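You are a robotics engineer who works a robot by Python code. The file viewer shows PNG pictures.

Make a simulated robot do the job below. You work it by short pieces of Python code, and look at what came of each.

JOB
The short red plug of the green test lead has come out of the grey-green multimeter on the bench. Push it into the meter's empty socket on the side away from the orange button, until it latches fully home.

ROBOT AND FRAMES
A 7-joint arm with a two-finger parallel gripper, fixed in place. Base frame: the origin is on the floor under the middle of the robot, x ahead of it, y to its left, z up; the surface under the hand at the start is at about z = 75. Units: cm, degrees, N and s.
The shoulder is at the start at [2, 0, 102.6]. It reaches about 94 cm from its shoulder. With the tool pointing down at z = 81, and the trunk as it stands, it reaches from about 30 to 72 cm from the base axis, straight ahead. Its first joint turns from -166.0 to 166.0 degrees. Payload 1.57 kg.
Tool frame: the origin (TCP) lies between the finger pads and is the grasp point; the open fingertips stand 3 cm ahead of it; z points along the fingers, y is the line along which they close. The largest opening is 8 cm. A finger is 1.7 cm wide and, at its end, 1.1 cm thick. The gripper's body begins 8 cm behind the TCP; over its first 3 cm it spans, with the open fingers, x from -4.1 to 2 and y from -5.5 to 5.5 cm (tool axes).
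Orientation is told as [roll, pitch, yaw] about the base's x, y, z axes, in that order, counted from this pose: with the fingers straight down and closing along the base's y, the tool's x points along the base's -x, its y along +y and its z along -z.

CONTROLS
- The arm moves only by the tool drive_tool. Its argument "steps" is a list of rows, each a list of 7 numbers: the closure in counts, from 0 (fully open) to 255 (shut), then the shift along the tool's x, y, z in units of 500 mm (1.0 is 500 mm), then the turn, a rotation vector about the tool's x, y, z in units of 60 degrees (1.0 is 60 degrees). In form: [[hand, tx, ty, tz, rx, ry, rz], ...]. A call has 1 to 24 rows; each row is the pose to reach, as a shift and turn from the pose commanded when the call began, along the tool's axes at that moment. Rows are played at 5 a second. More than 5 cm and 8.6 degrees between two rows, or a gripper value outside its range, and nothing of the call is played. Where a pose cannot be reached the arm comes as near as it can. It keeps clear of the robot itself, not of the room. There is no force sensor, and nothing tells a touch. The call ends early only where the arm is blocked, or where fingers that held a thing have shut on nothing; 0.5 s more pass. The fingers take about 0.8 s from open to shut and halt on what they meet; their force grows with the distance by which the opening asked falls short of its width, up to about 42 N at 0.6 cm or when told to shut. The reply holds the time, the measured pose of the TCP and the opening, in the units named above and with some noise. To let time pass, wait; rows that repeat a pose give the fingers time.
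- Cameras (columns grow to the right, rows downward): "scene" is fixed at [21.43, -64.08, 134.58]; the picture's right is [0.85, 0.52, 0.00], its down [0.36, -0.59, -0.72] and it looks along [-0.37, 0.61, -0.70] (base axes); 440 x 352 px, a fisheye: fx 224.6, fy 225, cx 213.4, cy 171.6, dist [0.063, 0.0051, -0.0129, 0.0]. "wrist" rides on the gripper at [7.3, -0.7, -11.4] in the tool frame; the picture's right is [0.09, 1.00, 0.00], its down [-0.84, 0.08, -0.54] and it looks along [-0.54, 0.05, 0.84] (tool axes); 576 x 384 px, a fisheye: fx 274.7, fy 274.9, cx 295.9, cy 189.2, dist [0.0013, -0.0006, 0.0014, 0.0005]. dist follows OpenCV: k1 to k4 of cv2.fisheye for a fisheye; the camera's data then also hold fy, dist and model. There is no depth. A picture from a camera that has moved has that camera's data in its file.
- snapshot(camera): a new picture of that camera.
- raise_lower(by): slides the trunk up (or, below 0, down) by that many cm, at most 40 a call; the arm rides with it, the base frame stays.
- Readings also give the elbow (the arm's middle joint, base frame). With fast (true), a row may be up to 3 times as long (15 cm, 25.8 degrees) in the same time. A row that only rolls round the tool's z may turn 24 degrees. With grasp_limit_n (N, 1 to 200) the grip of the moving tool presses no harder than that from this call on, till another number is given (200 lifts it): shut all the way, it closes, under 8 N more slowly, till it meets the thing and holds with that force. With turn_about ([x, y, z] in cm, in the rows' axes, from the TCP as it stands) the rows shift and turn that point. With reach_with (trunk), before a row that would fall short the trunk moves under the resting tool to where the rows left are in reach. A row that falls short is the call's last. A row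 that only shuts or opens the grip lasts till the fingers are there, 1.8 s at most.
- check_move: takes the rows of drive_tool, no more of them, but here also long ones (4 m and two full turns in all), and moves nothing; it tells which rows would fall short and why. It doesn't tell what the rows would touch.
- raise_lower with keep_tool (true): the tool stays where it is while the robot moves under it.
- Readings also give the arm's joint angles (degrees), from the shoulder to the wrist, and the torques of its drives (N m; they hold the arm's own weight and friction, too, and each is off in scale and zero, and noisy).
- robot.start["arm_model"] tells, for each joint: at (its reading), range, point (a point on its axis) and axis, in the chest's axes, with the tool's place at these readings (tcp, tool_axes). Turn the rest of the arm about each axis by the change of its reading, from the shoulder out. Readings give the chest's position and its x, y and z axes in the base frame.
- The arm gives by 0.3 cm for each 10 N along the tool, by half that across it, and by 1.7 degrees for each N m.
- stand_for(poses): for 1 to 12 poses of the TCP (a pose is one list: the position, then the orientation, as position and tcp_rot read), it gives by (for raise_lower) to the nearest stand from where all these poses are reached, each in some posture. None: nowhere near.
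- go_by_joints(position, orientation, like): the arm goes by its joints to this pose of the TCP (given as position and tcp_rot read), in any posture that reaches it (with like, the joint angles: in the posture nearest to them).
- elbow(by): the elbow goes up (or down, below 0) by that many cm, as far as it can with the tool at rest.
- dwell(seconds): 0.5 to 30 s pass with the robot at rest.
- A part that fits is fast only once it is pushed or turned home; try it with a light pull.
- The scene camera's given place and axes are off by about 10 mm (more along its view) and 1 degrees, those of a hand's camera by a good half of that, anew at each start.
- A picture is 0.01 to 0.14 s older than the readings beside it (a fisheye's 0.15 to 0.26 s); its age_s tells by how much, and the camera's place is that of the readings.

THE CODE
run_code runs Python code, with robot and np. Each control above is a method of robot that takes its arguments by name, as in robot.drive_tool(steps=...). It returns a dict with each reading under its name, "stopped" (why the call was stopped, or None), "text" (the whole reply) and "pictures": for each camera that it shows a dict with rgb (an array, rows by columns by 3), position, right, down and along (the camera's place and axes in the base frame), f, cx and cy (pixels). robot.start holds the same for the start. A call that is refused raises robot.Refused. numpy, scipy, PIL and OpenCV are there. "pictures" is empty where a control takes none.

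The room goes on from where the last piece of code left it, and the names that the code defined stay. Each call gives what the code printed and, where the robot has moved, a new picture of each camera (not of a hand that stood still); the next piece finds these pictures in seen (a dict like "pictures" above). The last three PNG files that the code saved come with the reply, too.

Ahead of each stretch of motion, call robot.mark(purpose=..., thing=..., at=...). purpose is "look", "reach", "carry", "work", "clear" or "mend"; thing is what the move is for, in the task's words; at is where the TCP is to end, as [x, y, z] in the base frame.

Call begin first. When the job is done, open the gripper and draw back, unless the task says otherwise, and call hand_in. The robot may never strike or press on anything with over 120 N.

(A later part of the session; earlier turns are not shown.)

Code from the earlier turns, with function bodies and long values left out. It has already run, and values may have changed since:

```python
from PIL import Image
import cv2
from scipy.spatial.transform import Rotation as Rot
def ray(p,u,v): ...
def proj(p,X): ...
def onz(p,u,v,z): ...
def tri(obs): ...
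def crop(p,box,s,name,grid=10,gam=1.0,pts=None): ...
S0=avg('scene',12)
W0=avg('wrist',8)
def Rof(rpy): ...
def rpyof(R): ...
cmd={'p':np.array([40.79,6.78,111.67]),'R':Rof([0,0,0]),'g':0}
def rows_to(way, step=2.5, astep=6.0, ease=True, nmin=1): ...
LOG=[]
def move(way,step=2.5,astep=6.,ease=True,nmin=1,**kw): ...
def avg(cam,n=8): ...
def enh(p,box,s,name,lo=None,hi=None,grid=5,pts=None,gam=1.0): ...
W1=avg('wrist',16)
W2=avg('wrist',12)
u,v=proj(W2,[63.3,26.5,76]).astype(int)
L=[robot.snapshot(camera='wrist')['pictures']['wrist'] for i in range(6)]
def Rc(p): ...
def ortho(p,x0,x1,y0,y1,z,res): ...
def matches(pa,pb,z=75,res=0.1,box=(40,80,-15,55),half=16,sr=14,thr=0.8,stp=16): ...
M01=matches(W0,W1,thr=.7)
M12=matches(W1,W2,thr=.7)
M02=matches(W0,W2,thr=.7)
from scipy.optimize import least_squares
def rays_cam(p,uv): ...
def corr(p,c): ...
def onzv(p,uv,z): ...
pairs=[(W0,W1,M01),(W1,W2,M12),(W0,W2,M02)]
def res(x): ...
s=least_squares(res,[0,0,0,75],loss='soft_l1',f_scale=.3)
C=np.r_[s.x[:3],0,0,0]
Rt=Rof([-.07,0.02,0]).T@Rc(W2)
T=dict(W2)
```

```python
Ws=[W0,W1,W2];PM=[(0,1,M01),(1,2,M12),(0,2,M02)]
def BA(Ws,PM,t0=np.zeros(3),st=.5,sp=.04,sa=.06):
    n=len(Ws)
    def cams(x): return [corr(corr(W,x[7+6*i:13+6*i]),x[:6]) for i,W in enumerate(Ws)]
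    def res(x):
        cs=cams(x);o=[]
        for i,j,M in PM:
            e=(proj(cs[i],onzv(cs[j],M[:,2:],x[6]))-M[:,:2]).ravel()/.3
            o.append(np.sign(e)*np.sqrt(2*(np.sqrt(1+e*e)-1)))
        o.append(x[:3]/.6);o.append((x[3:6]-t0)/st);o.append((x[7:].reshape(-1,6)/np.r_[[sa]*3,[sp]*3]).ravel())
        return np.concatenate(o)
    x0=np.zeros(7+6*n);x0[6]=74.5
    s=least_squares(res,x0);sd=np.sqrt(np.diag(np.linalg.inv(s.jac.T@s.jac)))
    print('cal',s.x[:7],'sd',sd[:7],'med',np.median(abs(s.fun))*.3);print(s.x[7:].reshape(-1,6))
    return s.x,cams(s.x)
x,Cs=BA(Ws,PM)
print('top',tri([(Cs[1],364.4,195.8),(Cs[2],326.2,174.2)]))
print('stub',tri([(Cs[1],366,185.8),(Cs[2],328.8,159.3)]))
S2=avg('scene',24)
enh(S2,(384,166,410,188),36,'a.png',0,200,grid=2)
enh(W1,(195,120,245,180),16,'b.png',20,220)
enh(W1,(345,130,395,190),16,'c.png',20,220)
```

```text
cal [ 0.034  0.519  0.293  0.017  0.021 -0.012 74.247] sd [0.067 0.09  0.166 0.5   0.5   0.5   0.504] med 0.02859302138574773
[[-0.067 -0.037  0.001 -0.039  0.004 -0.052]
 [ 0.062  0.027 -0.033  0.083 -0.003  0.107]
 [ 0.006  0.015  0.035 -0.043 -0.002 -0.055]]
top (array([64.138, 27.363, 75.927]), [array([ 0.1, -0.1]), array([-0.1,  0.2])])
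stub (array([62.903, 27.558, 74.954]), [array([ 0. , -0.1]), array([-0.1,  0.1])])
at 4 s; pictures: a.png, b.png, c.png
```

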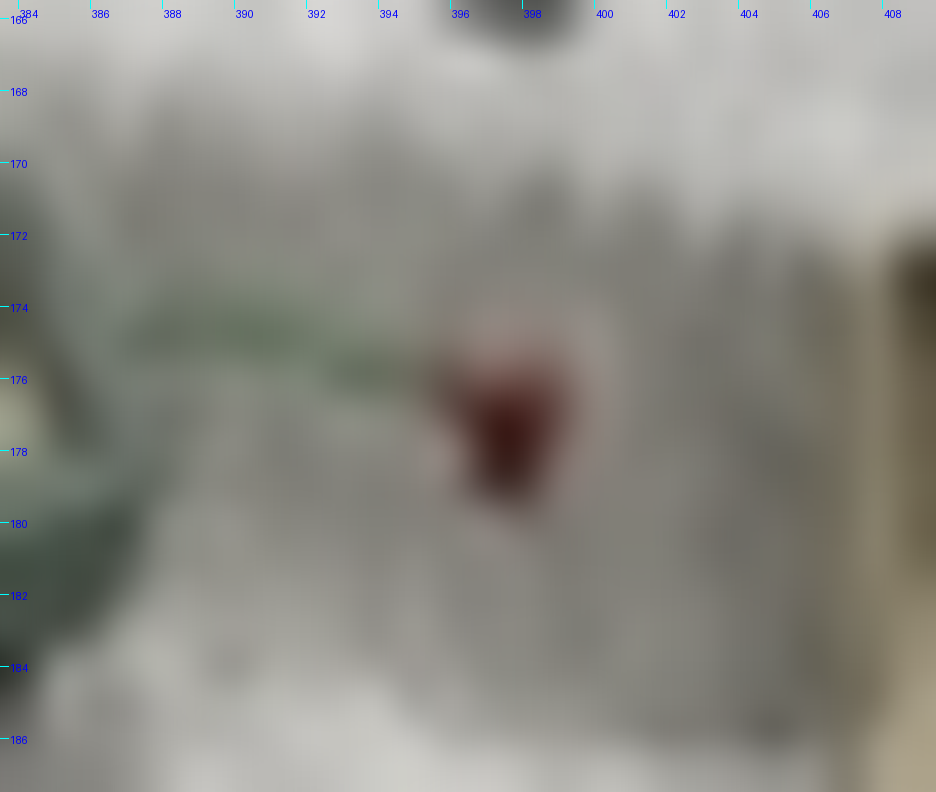

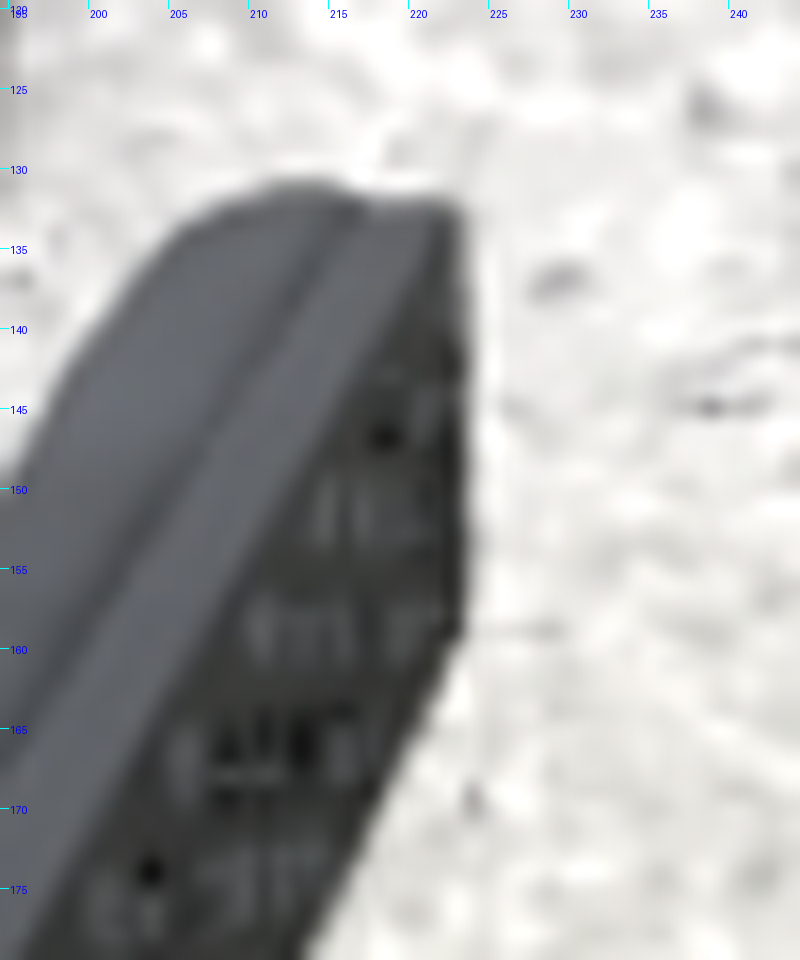

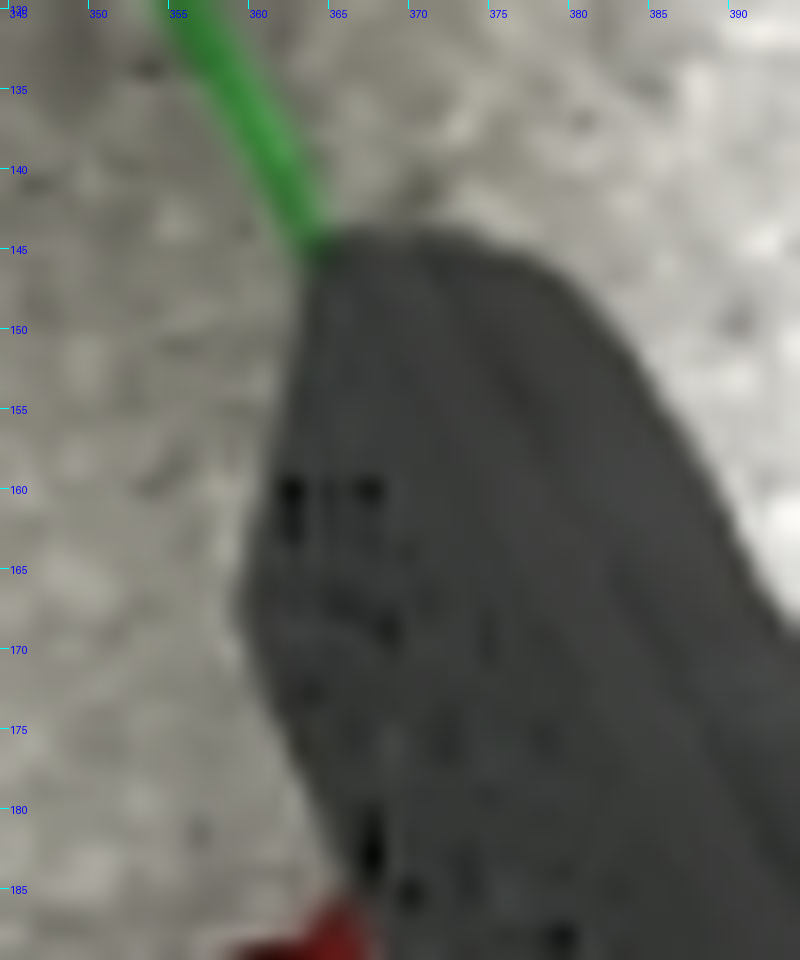

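```python
def cone_hit(o,d,p0,ax,L,r0,r1):
    # returns t, normal, part(1 side,2 cap0,3 cap1)
    oc=o-p0;k=(r1-r0)/L;oa=oc@ax;da=d@ax;op=oc-oa*ax;dp=d-da[...,None]*ax
    a=(dp*dp).sum(-1)-k*k*da*da;b=dp@op-k*da*(r0+k*oa);c=op@op-(r0+k*oa)**2
    D=b*b-a*c;t=(-b-np.sqrt(np.maximum(D,0)))/a;h=oa+t*da
    T=np.where((D>0)&(h>=0)&(h<=L),t,np.inf)
    n=op+t[...,None]*dp;n=n/np.maximum(np.linalg.norm(n,axis=-1,keepdims=True),1e-9)-k*ax;n/=np.linalg.norm(n,axis=-1,keepdims=True)
    for hh,rr,sg in [(0,r0,-1),(L,r1,1)]:
        t=(hh-oa)/da;q=op+t[...,None]*dp;m=((q*q).sum(-1)<rr*rr)&(t<T)
        T=np.where(m,t,T);n=np.where(m[...,None],sg*ax,n)
    return T,n
def plugframe(a): return Rot.from_euler('xyz',a,degrees=True).as_matrix()
def render_basis(p,box,parts,ss=6,blur=.6):
    us=(np.arange((box[2]-box[0])*ss)+.5)/ss-.5+box[0];vs=(np.arange((box[3]-box[1])*ss)+.5)/ss-.5+box[1]
    key=(box,ss)
    p.setdefault('_r',{})
    if key not in p['_r']: p['_r'][key]=rays_cam(p,np.stack(np.meshgrid(us,vs),-1))
    d=p['_r'][key]@Rc(p).T
    T=np.full(d.shape[:2],np.inf);N=np.zeros(d.shape);I=np.zeros(d.shape[:2],int)
    for mat,args in parts:
        t,n=cone_hit(p['position'],d,*args);m=t<T;T=np.where(m,t,T);N=np.where(m[...,None],n,N);I=np.where(m,mat,I)
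    B=[I==0]
    for mat in sorted(set(m for m,_ in parts)):
        m=(I==mat);B+=[m,m*N[...,0],m*N[...,1],m*N[...,2]]
    return [cv2.resize(cv2.GaussianBlur(b.astype(np.float32),(0,0),blur*ss),None,fx=1/ss,fy=1/ss,interpolation=cv2.INTER_AREA) for b in B]
def plugparts(x):
    top=x[:3];F=plugframe(x[3:6]);r,Lb,h,Ls,r0,r1=x[6:12]
    s0=top-h*F[:,2]
    return [(1,(top,-F[:,2],Lb,r,r)),(1,(s0,-F[:,0],Ls,r0,r1)),(2,(s0-Ls*F[:,0],-F[:,0],1.5,.18,.18))]
def imres(p,box,parts,show=False,blur=.5,mask=None):
    B=render_basis(p,box,parts,blur=blur);H,W=B[0].shape;gx,gy=np.meshgrid(np.linspace(-1,1,W),np.linspace(-1,1,H))
    A=np.stack(B+[B[0]*gx,B[0]*gy],-1).reshape(H*W,-1).astype(float);y=p['rgbf'][box[1]:box[3],box[0]:box[2]].reshape(-1,3)
    w=np.ones((H*W,1)) if mask is None else mask.reshape(-1,1)*1.
    co=np.linalg.solve((A*w).T@A+1e-2*np.eye(A.shape[1]),(A*w).T@y);f=A@co
    if show: return np.concatenate([y.reshape(H,W,3),f.reshape(H,W,3),128+2*((y-f)*w).reshape(H,W,3)],1)
    e=(f-y)*w
    return np.c_[e@[.3,.59,.11],.3*(e[:,0]-e[:,1])].ravel()/8
views=[(Cs[2],(314,154,336,183),None),(Cs[1],(355,186,368,202),None)]
x0=np.array([64.14,27.36,75.93,0,-20,-8,.5,1.8,.45,1.55,.38,.26])
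def fitplug(views,x0,sd,step=None):
    sc=np.array([.02]*3+[1]*3+[.01,.03,.02,.02,.015,.015])
    f=lambda x:np.concatenate([imres(p,b,plugparts(x),mask=m) for p,b,m in views]+[(x-x0)/sd])
    def jac(x): return np.stack([(f(x+e)-f(x-e))/(2*e.sum()) for e in np.diag(sc)],1)
    s=least_squares(f,x0,jac,x_scale=sc,max_nfev=25)
    print(s.x,'cost',s.cost,'\n sd',np.sqrt(np.diag(np.linalg.inv(s.jac.T@s.jac))));return s.x
def showfit(views,x,name,s=12):
    ims=[imres(p,b,plugparts(x),True,mask=m) for p,b,m in views];W=max(i.shape[1] for i in ims)
    im=np.concatenate([np.pad(i,((0,1),(0,W-i.shape[1]),(0,0))) for i in ims],0)
    Image.fromarray(np.clip(im,0,255).astype(np.uint8)).resize((W*s,im.shape[0]*s),Image.BICUBIC).save(name)
sd=np.array([1,1,1,20,30,20,.1,.5,.15,.4,.1,.1])
xp=fitplug(views,x0,sd);showfit(views,xp,'a.png',16)
F=plugframe(xp[3:6]);print('axis',F[:,2],'lowest',xp[2]-xp[7]*F[2,2]-xp[6]*np.hypot(F[0,2],F[1,2]))
```

```text
[64.097 27.382 75.928 -6.135 -7.907 -7.621  0.522  1.433  0.404  1.459
  0.44   0.252] cost 302.66780833338703 
 sd [0.015 0.009 0.024 0.781 0.792 0.499 0.005 0.042 0.021 0.017 0.016 0.009]
axis [-0.121  0.124  0.985] lowest 74.4260233503195
at 4 s; pictures: a.png
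```

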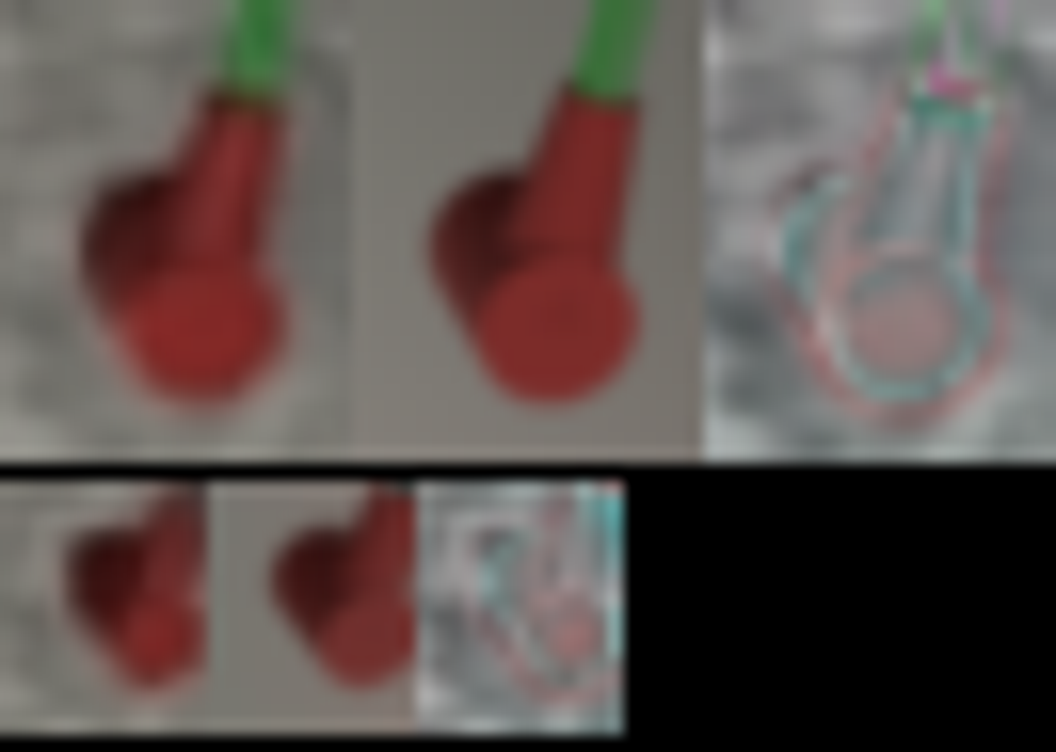

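```python
C=x[:6].copy();C[3:]=0
T=dict(W2);T.pop('_r',None);T['position']=np.array([7.29,-0.73,-11.45]);T['right'],T['down'],T['along']=(Rof([-.05,0.02,0]).T@Rc(W2)).T
Tc=corr(T,C)
for uvs,w in [([(245,133.3),(245.3,158),(343.3,141.5),(338.5,166)],5.47),([(223.2,131.8),(223.4,159),(364,143.8),(359,167.5)],8.0)]:
    Pt=np.array([Tc['position']+ray(Tc,*uv)*(3-Tc['position'][2])/ray(Tc,*uv)[2] for uv in uvs]);print(Pt,'mean',Pt.mean(0),'gap',Pt[2:,1].mean()-Pt[:2,1].mean(),w)
D=[tri([(Cs[0],*a),(Cs[1],*b),(Cs[2],*c)]) for a,b,c in [((326.5,139.3),(279.2,111),(168.6,33.3)),((352.6,131.3),(318,97.3),(223.6,5)),((358.3,149.5),(327,124.7),(236.2,42.3)),((332,157.5),(288.5,137.7),(179,70.7))]]
for d in D:print(d)
Dp=np.array([d[0] for d in D]);ex=(Dp[2]+Dp[3]-Dp[0]-Dp[1]);ey=(Dp[1]+Dp[2]-Dp[0]-Dp[3]);ex/=np.linalg.norm(ex);ey/=np.linalg.norm(ey);n=np.cross(ex,ey);print(ex,ey,n,np.degrees(np.arcsin(ex[2])),np.degrees(np.arctan2(ex[1],ex[0])))
def onplane(p,uv,p0,n):
    d=rays_cam(p,uv)@Rc(p).T;return p['position']+d*(((p0-p['position'])@n)/(d@n))[...,None]
print('socket',onplane(Cs[0],(317.8,103.2),Dp[0],n),onplane(Cs[1],(267.5,58),Dp[0],n))
b=tri([(Cs[0],326.3,96.7),(Cs[1],276.6,46.7)]);print('black top',b,(b[0]-Dp[0])@n)
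enh(W0,(306,82,350,118),22,'a.png',30,160)
enh(S0,(352,166,378,190),36,'b.png',0,140,grid=2)
```

```text
[[ 1.512 -2.938  3.   ]
 [-0.055 -2.906  3.   ]
 [ 1.5    2.686  3.   ]
 [-0.108  2.671  3.   ]] mean [ 0.713 -0.122  3.   ] gap 5.600187218159885 5.47
[[ 1.533 -4.208  3.   ]
 [-0.215 -4.244  3.   ]
 [ 1.498  3.938  3.   ]
 [-0.083  3.956  3.   ]] mean [ 0.683 -0.14   3.   ] gap 8.173227367092634 8.0
(array([50.937, 13.458, 79.586]), [array([0.2, 0. ]), array([-0.2, -0.4]), array([-0.2,  0.7])])
(array([48.936, 17.727, 79.623]), [array([ 0.2, -0.1]), array([-0.2,  0. ]), array([-0.1,  0.2])])
(array([51.709, 19.021, 80.839]), [array([ 0.2, -0. ]), array([-0. , -0.2]), array([-0.3,  0.5])])
(array([53.781, 14.751, 80.657]), [array([ 0.4, -0.1]), array([-0.5, -0.4]), array([-0.2,  0.8])])
[0.852 0.392 0.347] [-0.43   0.902  0.023] [-0.304 -0.169  0.938] 20.29831688734938 24.73789907686414
socket [45.285 11.379 77.379] [45.122 11.578 77.362]
black top (array([43.673, 12.557, 78.491]), [array([ 0.3, -0.2]), array([-0.4,  0.4])]) 1.3332873731104484
at 4 s; pictures: a.png, b.png
```

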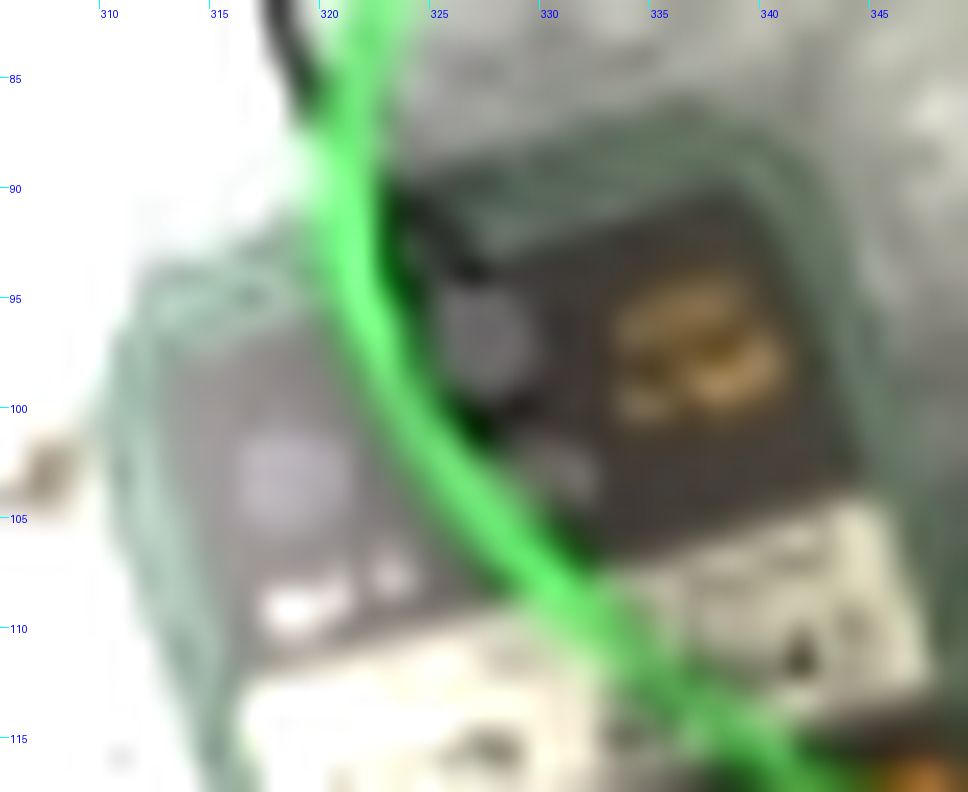

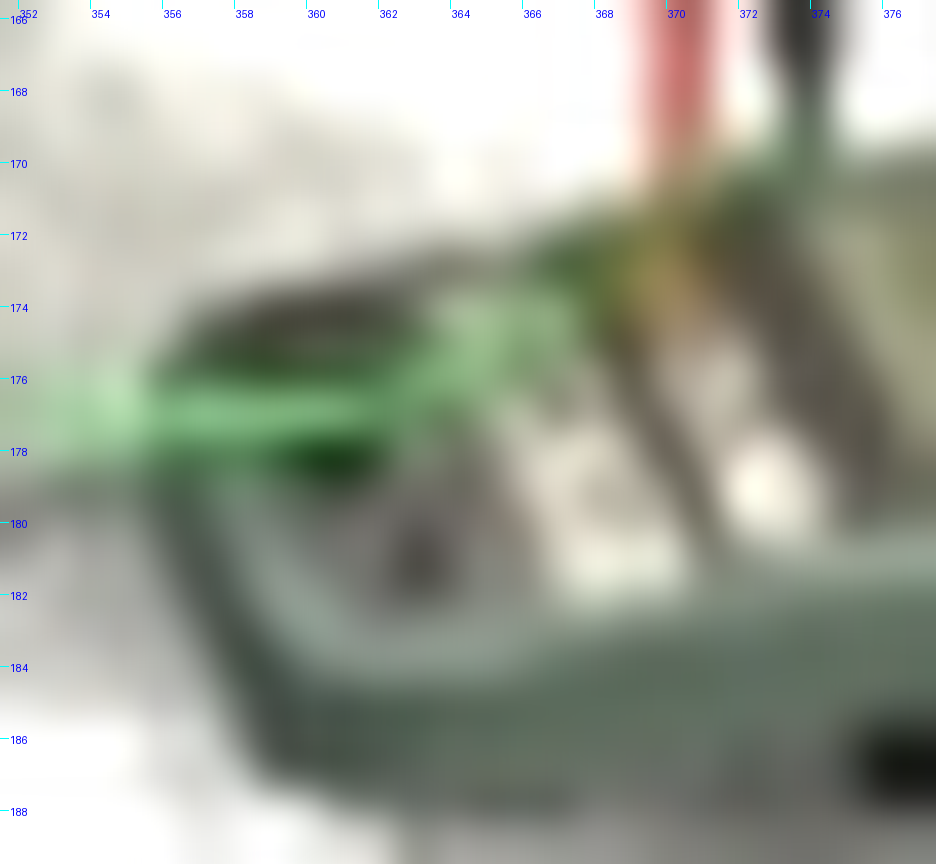

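```python
t_tool=np.array([-.845,.143,.32]);t0=Rc(T).T@t_tool;print(t0)
Rg=Rof([-4,-12,-8]);top=np.array([64.95,27.52,75.6]);p=top-6.3*Rg[:,2]
robot.mark(purpose='reach',thing='short red plug of the green test lead',at=list(map(float,p)))
r=move([(p,Rg,150)],step=2)
W3=avg('wrist',16)
Cc=np.r_[C[:3],t0]
M23=matches(corr(W2,Cc),corr(W3,Cc),z=73.93,thr=.7);M13=matches(corr(W1,Cc),corr(W3,Cc),z=73.93,thr=.7);print(len(M23),len(M13))
Ws=[W0,W1,W2,W3];PM=[(0,1,M01),(1,2,M12),(0,2,M02),(2,3,M23),(1,3,M13)]
x,Cs=BA(Ws,PM)
x,Cs=BA(Ws,PM,t0,.15)
u,v=proj(Cs[3],top).astype(int);print(u,v)
enh(W3,(u-25,v-40,u+25,v+20),16,'a.png',0,200)
```

```text
[0.065 0.544 0.732]
7 rows; stopped None pos [63.73, 28.26, 81.68] rot [-4.3, -12.1, -8.0] w 3.21 | cmd [63.717 28.137 81.747] [ -4. -12.  -8.]
   q [-30.8, 59.4, -5.5, 60.4, -7.3, 53.4, 40.8] tau [-0.13, -24.1, -0.69, -6.12, -0.18, -0.25, 0.05]
110 118
cal [ 0.001  0.516  0.292  1.069 -1.391 -0.497 73.987] sd [0.05  0.079 0.121 0.397 0.36  0.243 0.334] med 0.03112749657490939
[[-0.044 -0.029 -0.007 -0.031 -0.    -0.03 ]
 [ 0.09   0.035 -0.041  0.076 -0.006  0.095]
 [ 0.035  0.029  0.026 -0.072 -0.008 -0.102]
 [-0.081 -0.03   0.025  0.033  0.006  0.034]]
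cal [-0.019  0.51   0.322  0.436 -0.032  0.353 74.372] sd [0.05  0.072 0.112 0.14  0.137 0.129 0.144] med 0.03191411865887983
[[-0.057 -0.027 -0.006  0.01   0.008  0.042]
 [ 0.083  0.037 -0.041  0.056  0.016  0.041]
 [ 0.038  0.021  0.024 -0.151  0.008 -0.27 ]
 [-0.063 -0.026  0.026  0.111 -0.072  0.161]]
285 138
at 6 s; pictures: scene, wrist, a.png
```

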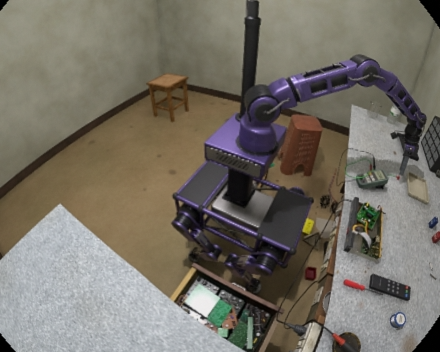

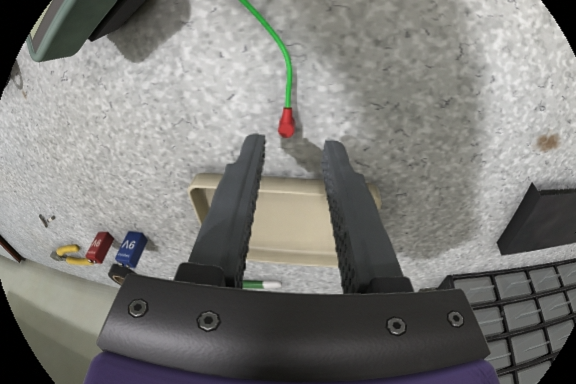

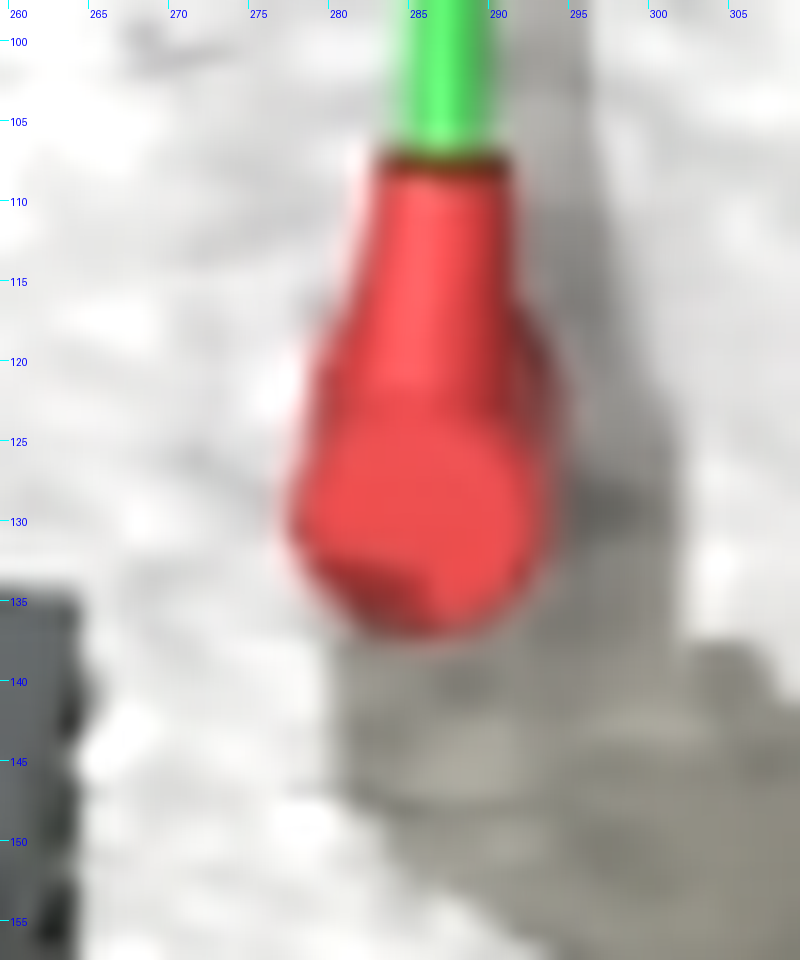

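```python
W3b=avg('wrist',16)
print(W3['position'],W3b['position'],W3['along'],W3b['along'],W3['age_s'],W3b['age_s'])
a=W3['rgbf'][10:120,150:450].mean(2);b=W3b['rgbf'][10:120,150:450].mean(2)
print(cv2.phaseCorrelate(a,b),abs(a-b).mean())
# finger profile: pad plane of the left and right finger at 8 cm opening
ims=[]
Tc=corr(T,C);Tc['rgbf']=W1['rgbf']
for y in (-4-.14,4-.14):
    xs=np.arange(-3,4,.02);zs=np.arange(-8,4,.02)
    X=np.stack([*np.meshgrid(xs,[y],zs,indexing='ij')],-1)[:,0].transpose(1,0,2)
    uv=proj(Tc,X).astype(np.float32);im=cv2.remap(Tc['rgbf'].astype(np.float32),uv[...,0],uv[...,1],cv2.INTER_CUBIC)
    im=np.clip(im*1.8,0,255);im[::50,::4]=[255,0,0];im[::4,::50]=[255,0,0];im[400]=[0,255,255];im[:,150]=[0,255,255];ims.append(im)
Image.fromarray(np.concatenate(ims,1).astype(np.uint8)).resize((1050,900)).save('a.png')
S3=avg('scene',24);enh(S3,(385,135,430,190),18,'b.png',0,220)
```

```text
[54.27 29.65 91.58] [54.27 29.65 91.58] [ 0.694 -0.111 -0.711] [ 0.694 -0.111 -0.711] 0.193 0.193
((0.00315627466622459, 0.004579454406417938), 1.0003513771434858) 0.9050814393939394
at 6 s; pictures: a.png, b.png
```

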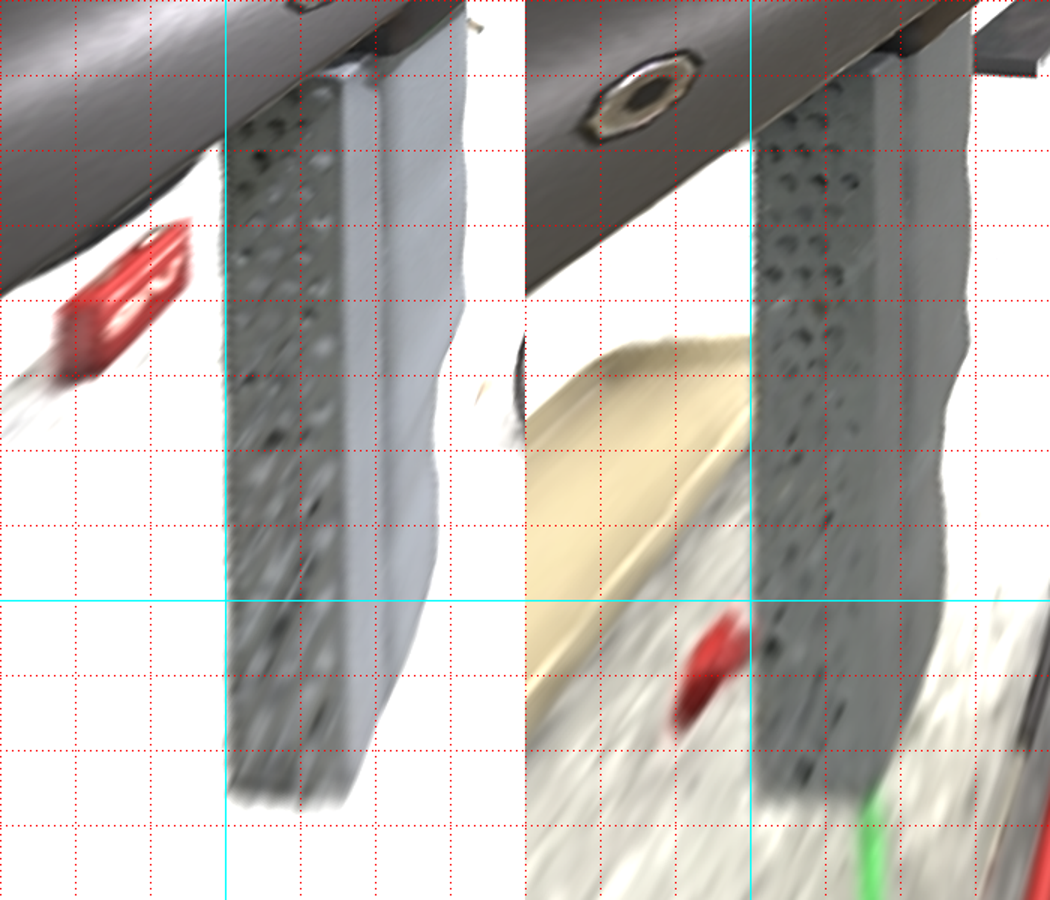

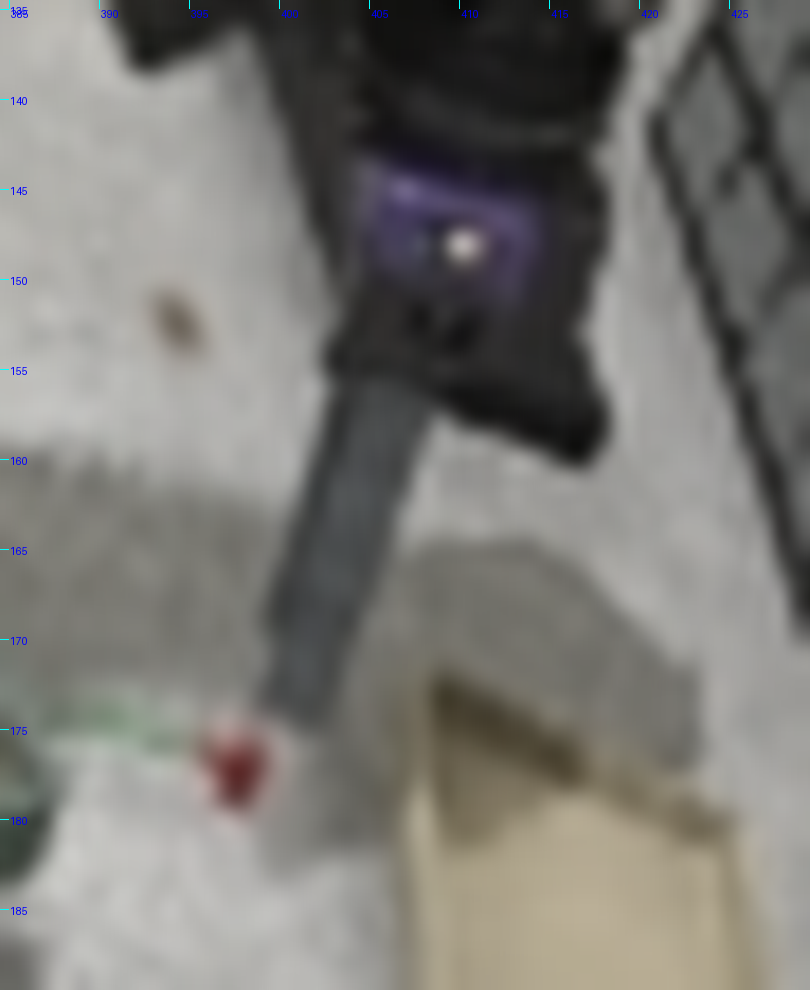

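```python
x,Cs=BA(Ws,PM,t0,.05,sp=.2,sa=.15);zt=x[6]
print('top',tri([(Cs[1],364.4,195.8),(Cs[2],326.2,174.2),(Cs[3],285.5,130)]))
print('stub',tri([(Cs[1],366,185.8),(Cs[2],328.8,159.3),(Cs[3],287,107.8)]))
def imres(p,box,parts,show=False,blur=.5,mask=None):
    B=render_basis(p,box,parts,blur=blur);H,W=B[0].shape;gx,gy=np.meshgrid(np.linspace(-1,1,W),np.linspace(-1,1,H))
    B=B+[B[0]*gx,B[0]*gy]
    y=p['rgbf'][box[1]:box[3],box[0]:box[2]].reshape(-1,3);Y=y@[.3,.59,.11];Ch=y-Y[:,None]
    w=np.ones((H*W,1)) if mask is None else mask.reshape(-1,1)*1.
    def ls(B,y):
        A=np.stack(B,-1).reshape(H*W,-1).astype(float);return A@np.linalg.solve((A*w).T@A+1e-2*np.eye(A.shape[1]),(A*w).T@y)
    fY=ls(B,Y);fC=ls([cv2.GaussianBlur(b,(0,0),.8) for b in B],Ch);f=fY[:,None]+fC
    if show: return np.concatenate([y.reshape(H,W,3),f.reshape(H,W,3),128+2*((y-f)*w).reshape(H,W,3)],1)
    e=np.c_[(fY-Y)/10,(fC-Ch)[:,0]/4]*w
    e=e.ravel();return np.sign(e)*np.sqrt(2*(np.sqrt(1+e*e)-1))
tp=tri([(Cs[1],364.4,195.8),(Cs[2],326.2,174.2),(Cs[3],285.5,130)])[0]
views=[(Cs[3],(273,103,299,141),None),(Cs[2],(314,156,336,183),None),(Cs[1],(355,186,368,202),None)]
for a0 in (-8,-22):
    x0=np.r_[tp,-5,a0,-8,.52,1.6,.42,1.5,.42,.26]
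    xp=fitplug(views,x0,sd);showfit(views,xp,'a.png',12)
    F=plugframe(xp[3:6]);print('axis',F[:,2],'lowest',xp[2]-xp[7]*F[2,2]-xp[6]*np.hypot(F[0,2],F[1,2]),zt)
```

```text
cal [ 0.01   0.463  0.352  0.067  0.541  0.73  74.521] sd [0.088 0.212 0.284 0.05  0.05  0.05  0.219] med 0.029582802317171027
[[-0.062 -0.009  0.003  0.035  0.016  0.071]
 [ 0.119  0.033 -0.038  0.064  0.051  0.009]
 [ 0.032  0.043  0.035 -0.204  0.002 -0.348]
 [-0.089 -0.038  0.022  0.141 -0.126  0.228]]
top (array([64.624, 27.238, 76.18 ]), [array([ 0.1, -0.2]), array([-0.1,  0. ]), array([0. , 0.4])])
stub (array([63.323, 27.37 , 75.439]), [array([0.1, 0.1]), array([-0.3,  0.1]), array([ 0.1, -0.5])])
[64.633 27.245 76.107 -3.438 -7.715 -7.607  0.521  1.428  0.413  1.444
  0.476  0.246] cost 1116.8232011206621 
 sd [0.006 0.002 0.009 0.161 0.432 0.112 0.002 0.021 0.007 0.006 0.006 0.003]
axis [-0.125  0.077  0.989] lowest 74.61745592188333 74.52131925422448
[64.619 27.248 76.126 -3.524 -8.36  -7.538  0.521  1.45   0.412  1.438
  0.487  0.244] cost 1115.7558256203704 
 sd [0.005 0.002 0.008 0.159 0.416 0.113 0.002 0.021 0.007 0.005 0.006 0.003]
axis [-0.136  0.08   0.988] lowest 74.61212079509106 74.52131925422448
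at 6 s; pictures: a.png
```

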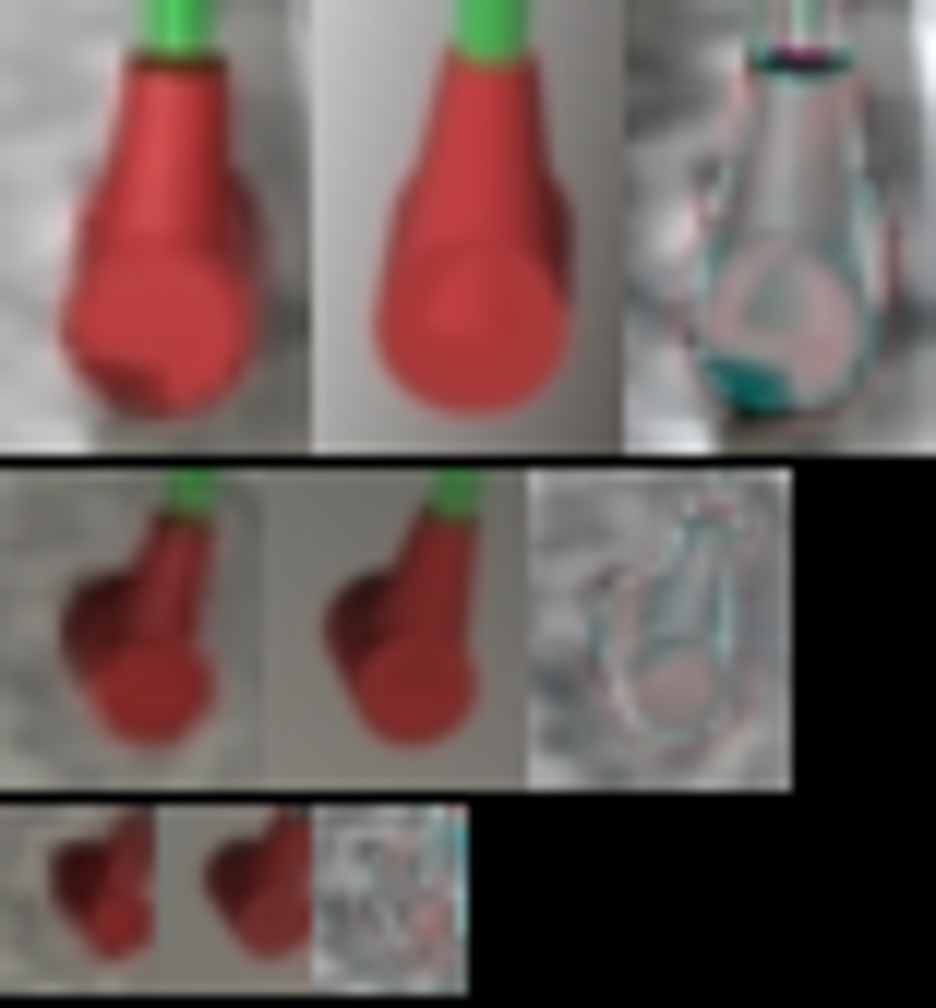

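```python
# fit the meter's face plane photometrically between W0 and W1 (and W2 on the display)
D=[tri([(Cs[0],*a),(Cs[1],*b),(Cs[2],*c)]) for a,b,c in [((326.5,139.3),(279.2,111),(168.6,33.3)),((352.6,131.3),(318,97.3),(223.6,5)),((358.3,149.5),(327,124.7),(236.2,42.3)),((332,157.5),(288.5,137.7),(179,70.7))]]
Dp=np.array([d[0] for d in D]);print(Dp)
def faceimg(p,O,F,xr,yr,res=.02,h=0):
    xs=np.arange(*xr,res);ys=np.arange(*yr,res);g=np.stack(np.meshgrid(xs,ys,indexing='ij'),-1)
    X=O+g@F[:,:2].T+h*F[:,2];uv=proj(p,X).astype(np.float32)
    return cv2.remap(p['rgbf'].astype(np.float32),uv[...,0],uv[...,1],cv2.INTER_CUBIC)
Fm=plugframe([0,-20,25]);O=Dp.mean(0)
ims=[faceimg(Cs[i],O,Fm,(-11.5,4),(-4,4)) for i in range(3)]
for im in ims: im[25::50,::5]=[255,0,0];im[::5,::50]=[255,0,0]
Image.fromarray(np.clip(np.concatenate(ims,1)*1.2,0,255).astype(np.uint8)).save('a.png')
def sweep(pa,pb,xr,yr,hs=np.arange(-1.5,2.5,.05)):
    o=[]
    for h in hs:
        f=lambda p:(lambda g:(cv2.GaussianBlur(g,(0,0),2)-cv2.GaussianBlur(g,(0,0),10)).ravel())(faceimg(p,O,Fm,xr,yr,.05,h).mean(2))
        o.append(np.corrcoef(f(pa),f(pb))[0,1])
    return round(hs[np.argmax(o)],2),round(max(o),3)
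for xr,yr in [((-1.2,1.2),(-2,0)),((-1.2,1.2),(0,2)),((-7.6,-5),(-2.8,-1.2)),((-10,-8),(.8,2.6))]:
    print(xr,yr,sweep(Cs[0],Cs[1],xr,yr),sweep(Cs[1],Cs[2],xr,yr) if xr[0]>-2 else '')
b=tri([(Cs[0],327.5,96.9),(Cs[1],276.6,46.7)]);print('black top',b,(b[0]-O)@Fm)
print('socket',[(onplane(c,uv,O,Fm[:,2])-O)@Fm for c,uv in [(Cs[0],(318.8,103.3)),(Cs[1],(268,58.5))]],onplane(Cs[0],(318.8,103.3),O,Fm[:,2]))
# green lead in 3D
def green(p):
    a=p['rgbf'];return cv2.GaussianBlur((a[...,1]-.5*(a[...,0]+a[...,2])).astype(np.float32),(0,0),1.)
G0=green(W0)
for uv in [(363,142),(345,113),(322,91),(300,77),(283,65),(272,52),(268,37),(274,21),(300,7),(330,5),(365,17),(395,55),(420,85),(412,107)]:
    zs=np.arange(73,95,.1);X=np.array([onzv(Cs[1],uv,z) for z in zs]);q=proj(Cs[0],X).astype(np.float32)
    g=cv2.remap(G0,q[None,:,0],q[None,:,1],cv2.INTER_LINEAR)[0];print(uv,X[g.argmax()],g.max())
```

```text
[[51.612 13.551 79.786]
 [49.644 17.76  79.823]
 [52.378 19.033 81.023]
 [54.416 14.822 80.843]]
Traceback (most recent call last):
  File "code14", line 10, in <module>
    ims=[faceimg(Cs[i],O,Fm,(-11.5,4),(-4,4)) for i in range(3)]
         ~~~~~~~^^^^^^^^^^^^^^^^^^^^^^^^^^^^^
  File "code14", line 8, in faceimg
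    return cv2.remap(p['rgbf'].astype(np.float32),uv[...,0],uv[...,1],cv2.INTER_CUBIC)
                     ~^^^^^^^^
KeyError: 'rgbf'
at 6 s; pictures: none, as the robot has not moved
```

```python
for p in (W0,Cs[0],S0): p['rgbf']=p['rgb'].astype(float)
ims=[faceimg(Cs[i],O,Fm,(-11.5,4),(-4,4)) for i in range(3)]
for im in ims: im[25::50,::5]=[255,0,0];im[::5,::50]=[255,0,0]
Image.fromarray(np.clip(np.concatenate(ims,1)*1.2,0,255).astype(np.uint8)).save('a.png')
def sweep(pa,pb,xr,yr,hs=np.arange(-1.5,2.5,.05)):
    o=[]
    for h in hs:
        f=lambda p:(lambda g:(cv2.GaussianBlur(g,(0,0),2)-cv2.GaussianBlur(g,(0,0),10)).ravel())(faceimg(p,O,Fm,xr,yr,.05,h).mean(2))
        o.append(np.corrcoef(f(pa),f(pb))[0,1])
    return round(hs[np.argmax(o)],2),round(max(o),3)
for xr,yr in [((-1.2,1.2),(-2,0)),((-1.2,1.2),(0,2)),((-7.6,-5),(-2.8,-1.2)),((-10,-8),(.8,2.6))]:
    print(xr,yr,sweep(Cs[0],Cs[1],xr,yr),sweep(Cs[1],Cs[2],xr,yr) if xr[0]>-2 else '')
b=tri([(Cs[0],327.5,96.9),(Cs[1],276.6,46.7)]);print('black top',b,(b[0]-O)@Fm)
print('socket',[(onplane(c,uv,O,Fm[:,2])-O)@Fm for c,uv in [(Cs[0],(318.8,103.3)),(Cs[1],(268,58.5))]],onplane(Cs[0],(318.8,103.3),O,Fm[:,2]))
def green(p):
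    a=p['rgbf'];return cv2.GaussianBlur((a[...,1]-.5*(a[...,0]+a[...,2])).astype(np.float32),(0,0),1.)
G0=green(W0)
for uv in [(363,142),(345,113),(322,91),(300,77),(283,65),(272,52),(268,37),(274,21),(300,7),(330,5),(365,17),(395,55),(420,85),(412,107)]:
    zs=np.arange(73,95,.1);X=np.array([onzv(Cs[1],uv,z) for z in zs]);q=proj(Cs[0],X).astype(np.float32)
    g=cv2.remap(G0,q[None,:,0],q[None,:,1],cv2.INTER_LINEAR)[0];print(uv,X[g.argmax()],g.max())
```

```text
(-1.2, 1.2) (-2, 0) (np.float64(-0.05), np.float64(0.817)) (np.float64(0.05), np.float64(0.932))
(-1.2, 1.2) (0, 2) (np.float64(0.0), np.float64(0.701)) (np.float64(0.05), np.float64(0.799))
(-7.6, -5) (-2.8, -1.2) (np.float64(0.1), np.float64(0.946)) 
(-10, -8) (0.8, 2.6) (np.float64(-0.1), np.float64(0.889)) 
black top (array([44.374, 12.746, 79.273]), [array([-0.,  0.]), array([ 0., -0.])]) [-8.288  0.015  1.85 ]
socket [array([-7.863, -1.656,  0.   ]), array([-7.899, -1.521,  0.   ])] [46.016 11.668 77.679]
(363, 142) [55.706 24.917 76.8  ] 1.3427576
(345, 113) [52.841 22.463 73.8  ] 29.106886
(322, 91) [49.447 18.498 77.   ] 41.396744
(300, 77) [47.877 15.649 77.6  ] 37.434883
(283, 65) [46.536 13.569 78.1  ] 49.450947
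(272, 52) [44.589 12.655 84.6  ] 46.242165
(268, 37) [43.362 11.657 78.3  ] 51.27162
(274, 21) [41.455 12.146 77.8  ] 43.988647
(300, 7) [39.406 14.895 75.9  ] 31.18001
(330, 5) [38.436 18.655 73.3  ] 38.342155
(365, 17) [39.31  23.286 73.5  ] 33.54898
(395, 55) [43.669 28.35  73.   ] 18.901485
(420, 85) [45.315 25.476 88.1  ] 37.45663
(412, 107) [50.219 31.541 75.1  ] 33.88926
at 6 s; pictures: a.png
```

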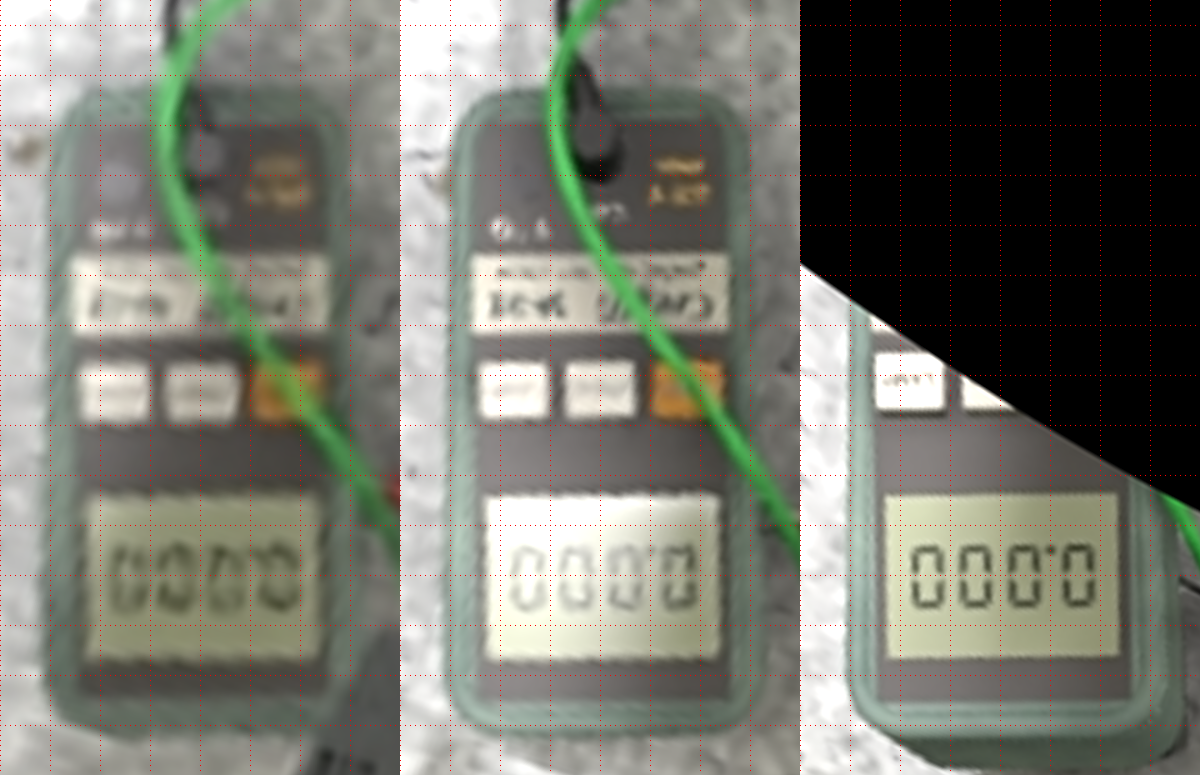

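```python
a=W2['rgbf'][10:120,150:450].mean(2);b=np.mean([l['rgb'] for l in L],0)[10:120,150:450].mean(2)
print(cv2.phaseCorrelate(a,b),abs(a-b).mean())
for (c,r),W in zip(LOG,[W1,W2,W3]):
    print(r['time_s'],r['chest position'],r['chest axes'],r['position'],c['p'], Rof(r['tcp_rot']).T@(W['position']-r['position']), c['R'].T@(W['position']-c['p']))
    if 'wrist' in r['pictures']: print(cv2.phaseCorrelate(W['rgbf'][10:120,150:450].mean(2),r['pictures']['wrist']['rgb'][10:120,150:450].mean(2)),r['pictures']['wrist']['position']-W['position'])
TC=corr(T,np.r_[x[:3],0,0,0]);TC=corr(T,C);TC['position']=T['position']+[-.82,.14,.30]
def toolpose(c):
    R=Rc(c)@Rc(TC).T;return c['position']-R@TC['position'],R
for c in Cs:
    p_,R_=toolpose(c);print('vision tool',p_,rpyof(R_))
p3,R3=toolpose(Cs[3]);print('plug top in tool',R3.T@(xp[:3]-p3),'axis',R3.T@plugframe(xp[3:6])[:,2])
# pitch if the plug is held to touch the bench
for pit in (-4,-7,-10,-13,-16,-20):
    x0=xp.copy();x0[4]=pit;s2=sd.copy();s2[4]=.01
    xx=fitplug(views,x0,s2);F=plugframe(xx[3:6]);print('  -> lowest',xx[2]-xx[7]*F[2,2]-xx[6]*np.hypot(F[0,2],F[1,2])-zt)
```

```text
((-0.00442579609563154, 0.003068553089292436), 0.9979225355270376) 3.8481127946127947
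2.2 [-0.03, 0.0, 102.6] [[1.0, 0.0, 0.0001], [0.0, 1.0, 0.0], [-0.0001, 0.0, 1.0]] [49.07, 15.04, 98.95] [49. 15. 99.] [  7.35   -0.87  -11.548] [  7.28  -0.81 -11.5 ]
4.4 [-0.01, 0.0, 102.6] [[1.0, 0.0, -0.0001], [0.0, 1.0, -0.0001], [0.0001, 0.0001, 1.0]] [57.98, 23.58, 88.6] [58.  23.5 88.5] [  7.24   -0.76  -11.346] [  7.24  -0.66 -11.46]
6.3 [-0.02, 0.0, 102.6] [[1.0, 0.0, 0.0], [0.0, 1.0, 0.0001], [0.0, -0.0001, 1.0]] [63.73, 28.26, 81.68] [63.717 28.137 81.747] [  7.274  -0.816 -11.656] [  7.312  -0.627 -11.591]
vision tool [ 40.867   6.87  111.66 ] [ 0.029 -0.088 -0.093]
vision tool [49.056 14.962 99.037] [-0.066  0.091 -0.143]
vision tool [57.897 23.343 88.78 ] [-0.011  0.032 -0.087]
vision tool [63.789 28.293 81.609] [ -4.278 -12.085  -8.121]
plug top in tool [ 0.2   -0.499  5.618] axis [-0.064 -0.014 -0.998]
[64.653 27.243 76.089 -3.453 -4.001 -7.664  0.523  1.318  0.421  1.474
  0.487  0.239] cost 1130.0162930290792 
 sd [0.005 0.002 0.008 0.181 0.01  0.111 0.002 0.015 0.006 0.005 0.006 0.003]
  -> lowest 0.20664262985633286
[64.633 27.246 76.109 -3.491 -7.    -7.586  0.521  1.406  0.412  1.45
  0.485  0.243] cost 1115.9595858835614 
 sd [0.005 0.002 0.008 0.163 0.01  0.112 0.002 0.016 0.007 0.005 0.006 0.003]
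  -> lowest 0.12389888666926652
[64.608 27.25  76.134 -3.472 -9.999 -7.483  0.521  1.496  0.41   1.429
  0.485  0.245] cost 1123.3618719192093 
 sd [0.005 0.002 0.008 0.158 0.01  0.114 0.002 0.018 0.007 0.004 0.006 0.003]
  -> lowest 0.047009933050816244
[ 64.584  27.252  76.155  -3.365 -12.998  -7.393   0.521   1.615   0.402
   1.409   0.484   0.249] cost 1155.6154106081385 
 sd [0.005 0.002 0.009 0.15  0.01  0.116 0.002 0.019 0.007 0.004 0.006 0.003]
  -> lowest -0.0581636541513717
[ 64.574  27.252  76.152  -3.309 -15.997  -7.185   0.525   1.687   0.402
   1.396   0.491   0.251] cost 1223.1010940563272 
 sd [0.005 0.002 0.009 0.154 0.01  0.12  0.002 0.024 0.007 0.004 0.005 0.003]
  -> lowest -0.13546134150875844
[ 64.57   27.252  76.145  -3.291 -19.997  -6.929   0.527   1.735   0.419
   1.39    0.522   0.248] cost 1353.321206792516 
 sd [0.005 0.002 0.008 0.177 0.01  0.129 0.002 0.029 0.006 0.004 0.006 0.003]
  -> lowest -0.18614668496751108
at 6 s; pictures: none, as the robot has not moved
```

```python
xp=np.array([64.605,27.25,76.137,-3.46,-10.3,-7.5,.521,1.52,.41,1.43,.485,.245])
Rg=Rof([-3.5,-10.3,-7.5]);pg=xp[:3]-Rg@[-.2,0,2.2]
Rn=cmd['R']@R3.T@Rg;pn=cmd['p']+cmd['R']@R3.T@(pg-p3);print(pn,rpyof(Rn))
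robot.mark(purpose='reach',thing='short red plug of the green test lead',at=list(map(float,pn)))
r=move([(pn,Rn,180)],step=1)
W4=avg('wrist',16)
def addview(W,js,z=None,**kw):
    global x,Cs,zt
    Ws.append(W);n=len(Ws)-1
    for j in js:
        M=matches(Cs[j],corr(W,x[:6]),z=zt,thr=.7,**kw);print(j,len(M))
        if len(M)>5:PM.append((j,n,M))
    x,Cs=BA(Ws,PM,t0,.05,sp=.2,sa=.15);zt=x[6]
addview(W4,[2,3])
p4,R4=toolpose(Cs[4]);print('plug top in tool',R4.T@(xp[:3]-p4),'axis',R4.T@plugframe(xp[3:6])[:,2],zt)
enh(W4,(255,105,335,195),11,'a.png',0,220,pts=proj(Cs[4],xp[:3]))
```

```text
[63.967 27.322 78.395] [ -3.223 -10.218  -7.37 ]
5 rows; stopped None pos [63.92, 27.28, 78.31] rot [-3.1, -10.4, -7.5] w 2.51 | cmd [63.967 27.322 78.395] [ -3.223 -10.218  -7.37 ]
   q [-28.6, 62.3, -4.0, 60.3, -6.3, 50.8, 38.4] tau [-0.2, -24.34, -0.44, -6.56, -0.2, -0.19, 0.0]
2 156
3 243
cal [-0.024  0.43   0.382  0.067  0.541  0.729 74.6  ] sd [0.079 0.198 0.254 0.05  0.05  0.05  0.176] med 0.028280412649225192
[[-0.037  0.014  0.003  0.049  0.041  0.084]
 [ 0.145  0.055 -0.038  0.064  0.082  0.001]
 [ 0.064  0.062  0.036 -0.218  0.038 -0.376]
 [-0.049 -0.022  0.018  0.114 -0.074  0.201]
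 [-0.125 -0.082  0.005  0.021 -0.145  0.036]]
plug top in tool [-0.152  0.138  2.272] axis [-0.004  0.005 -1.   ] 74.60044055885591
at 8 s; pictures: scene, wrist, a.png
```

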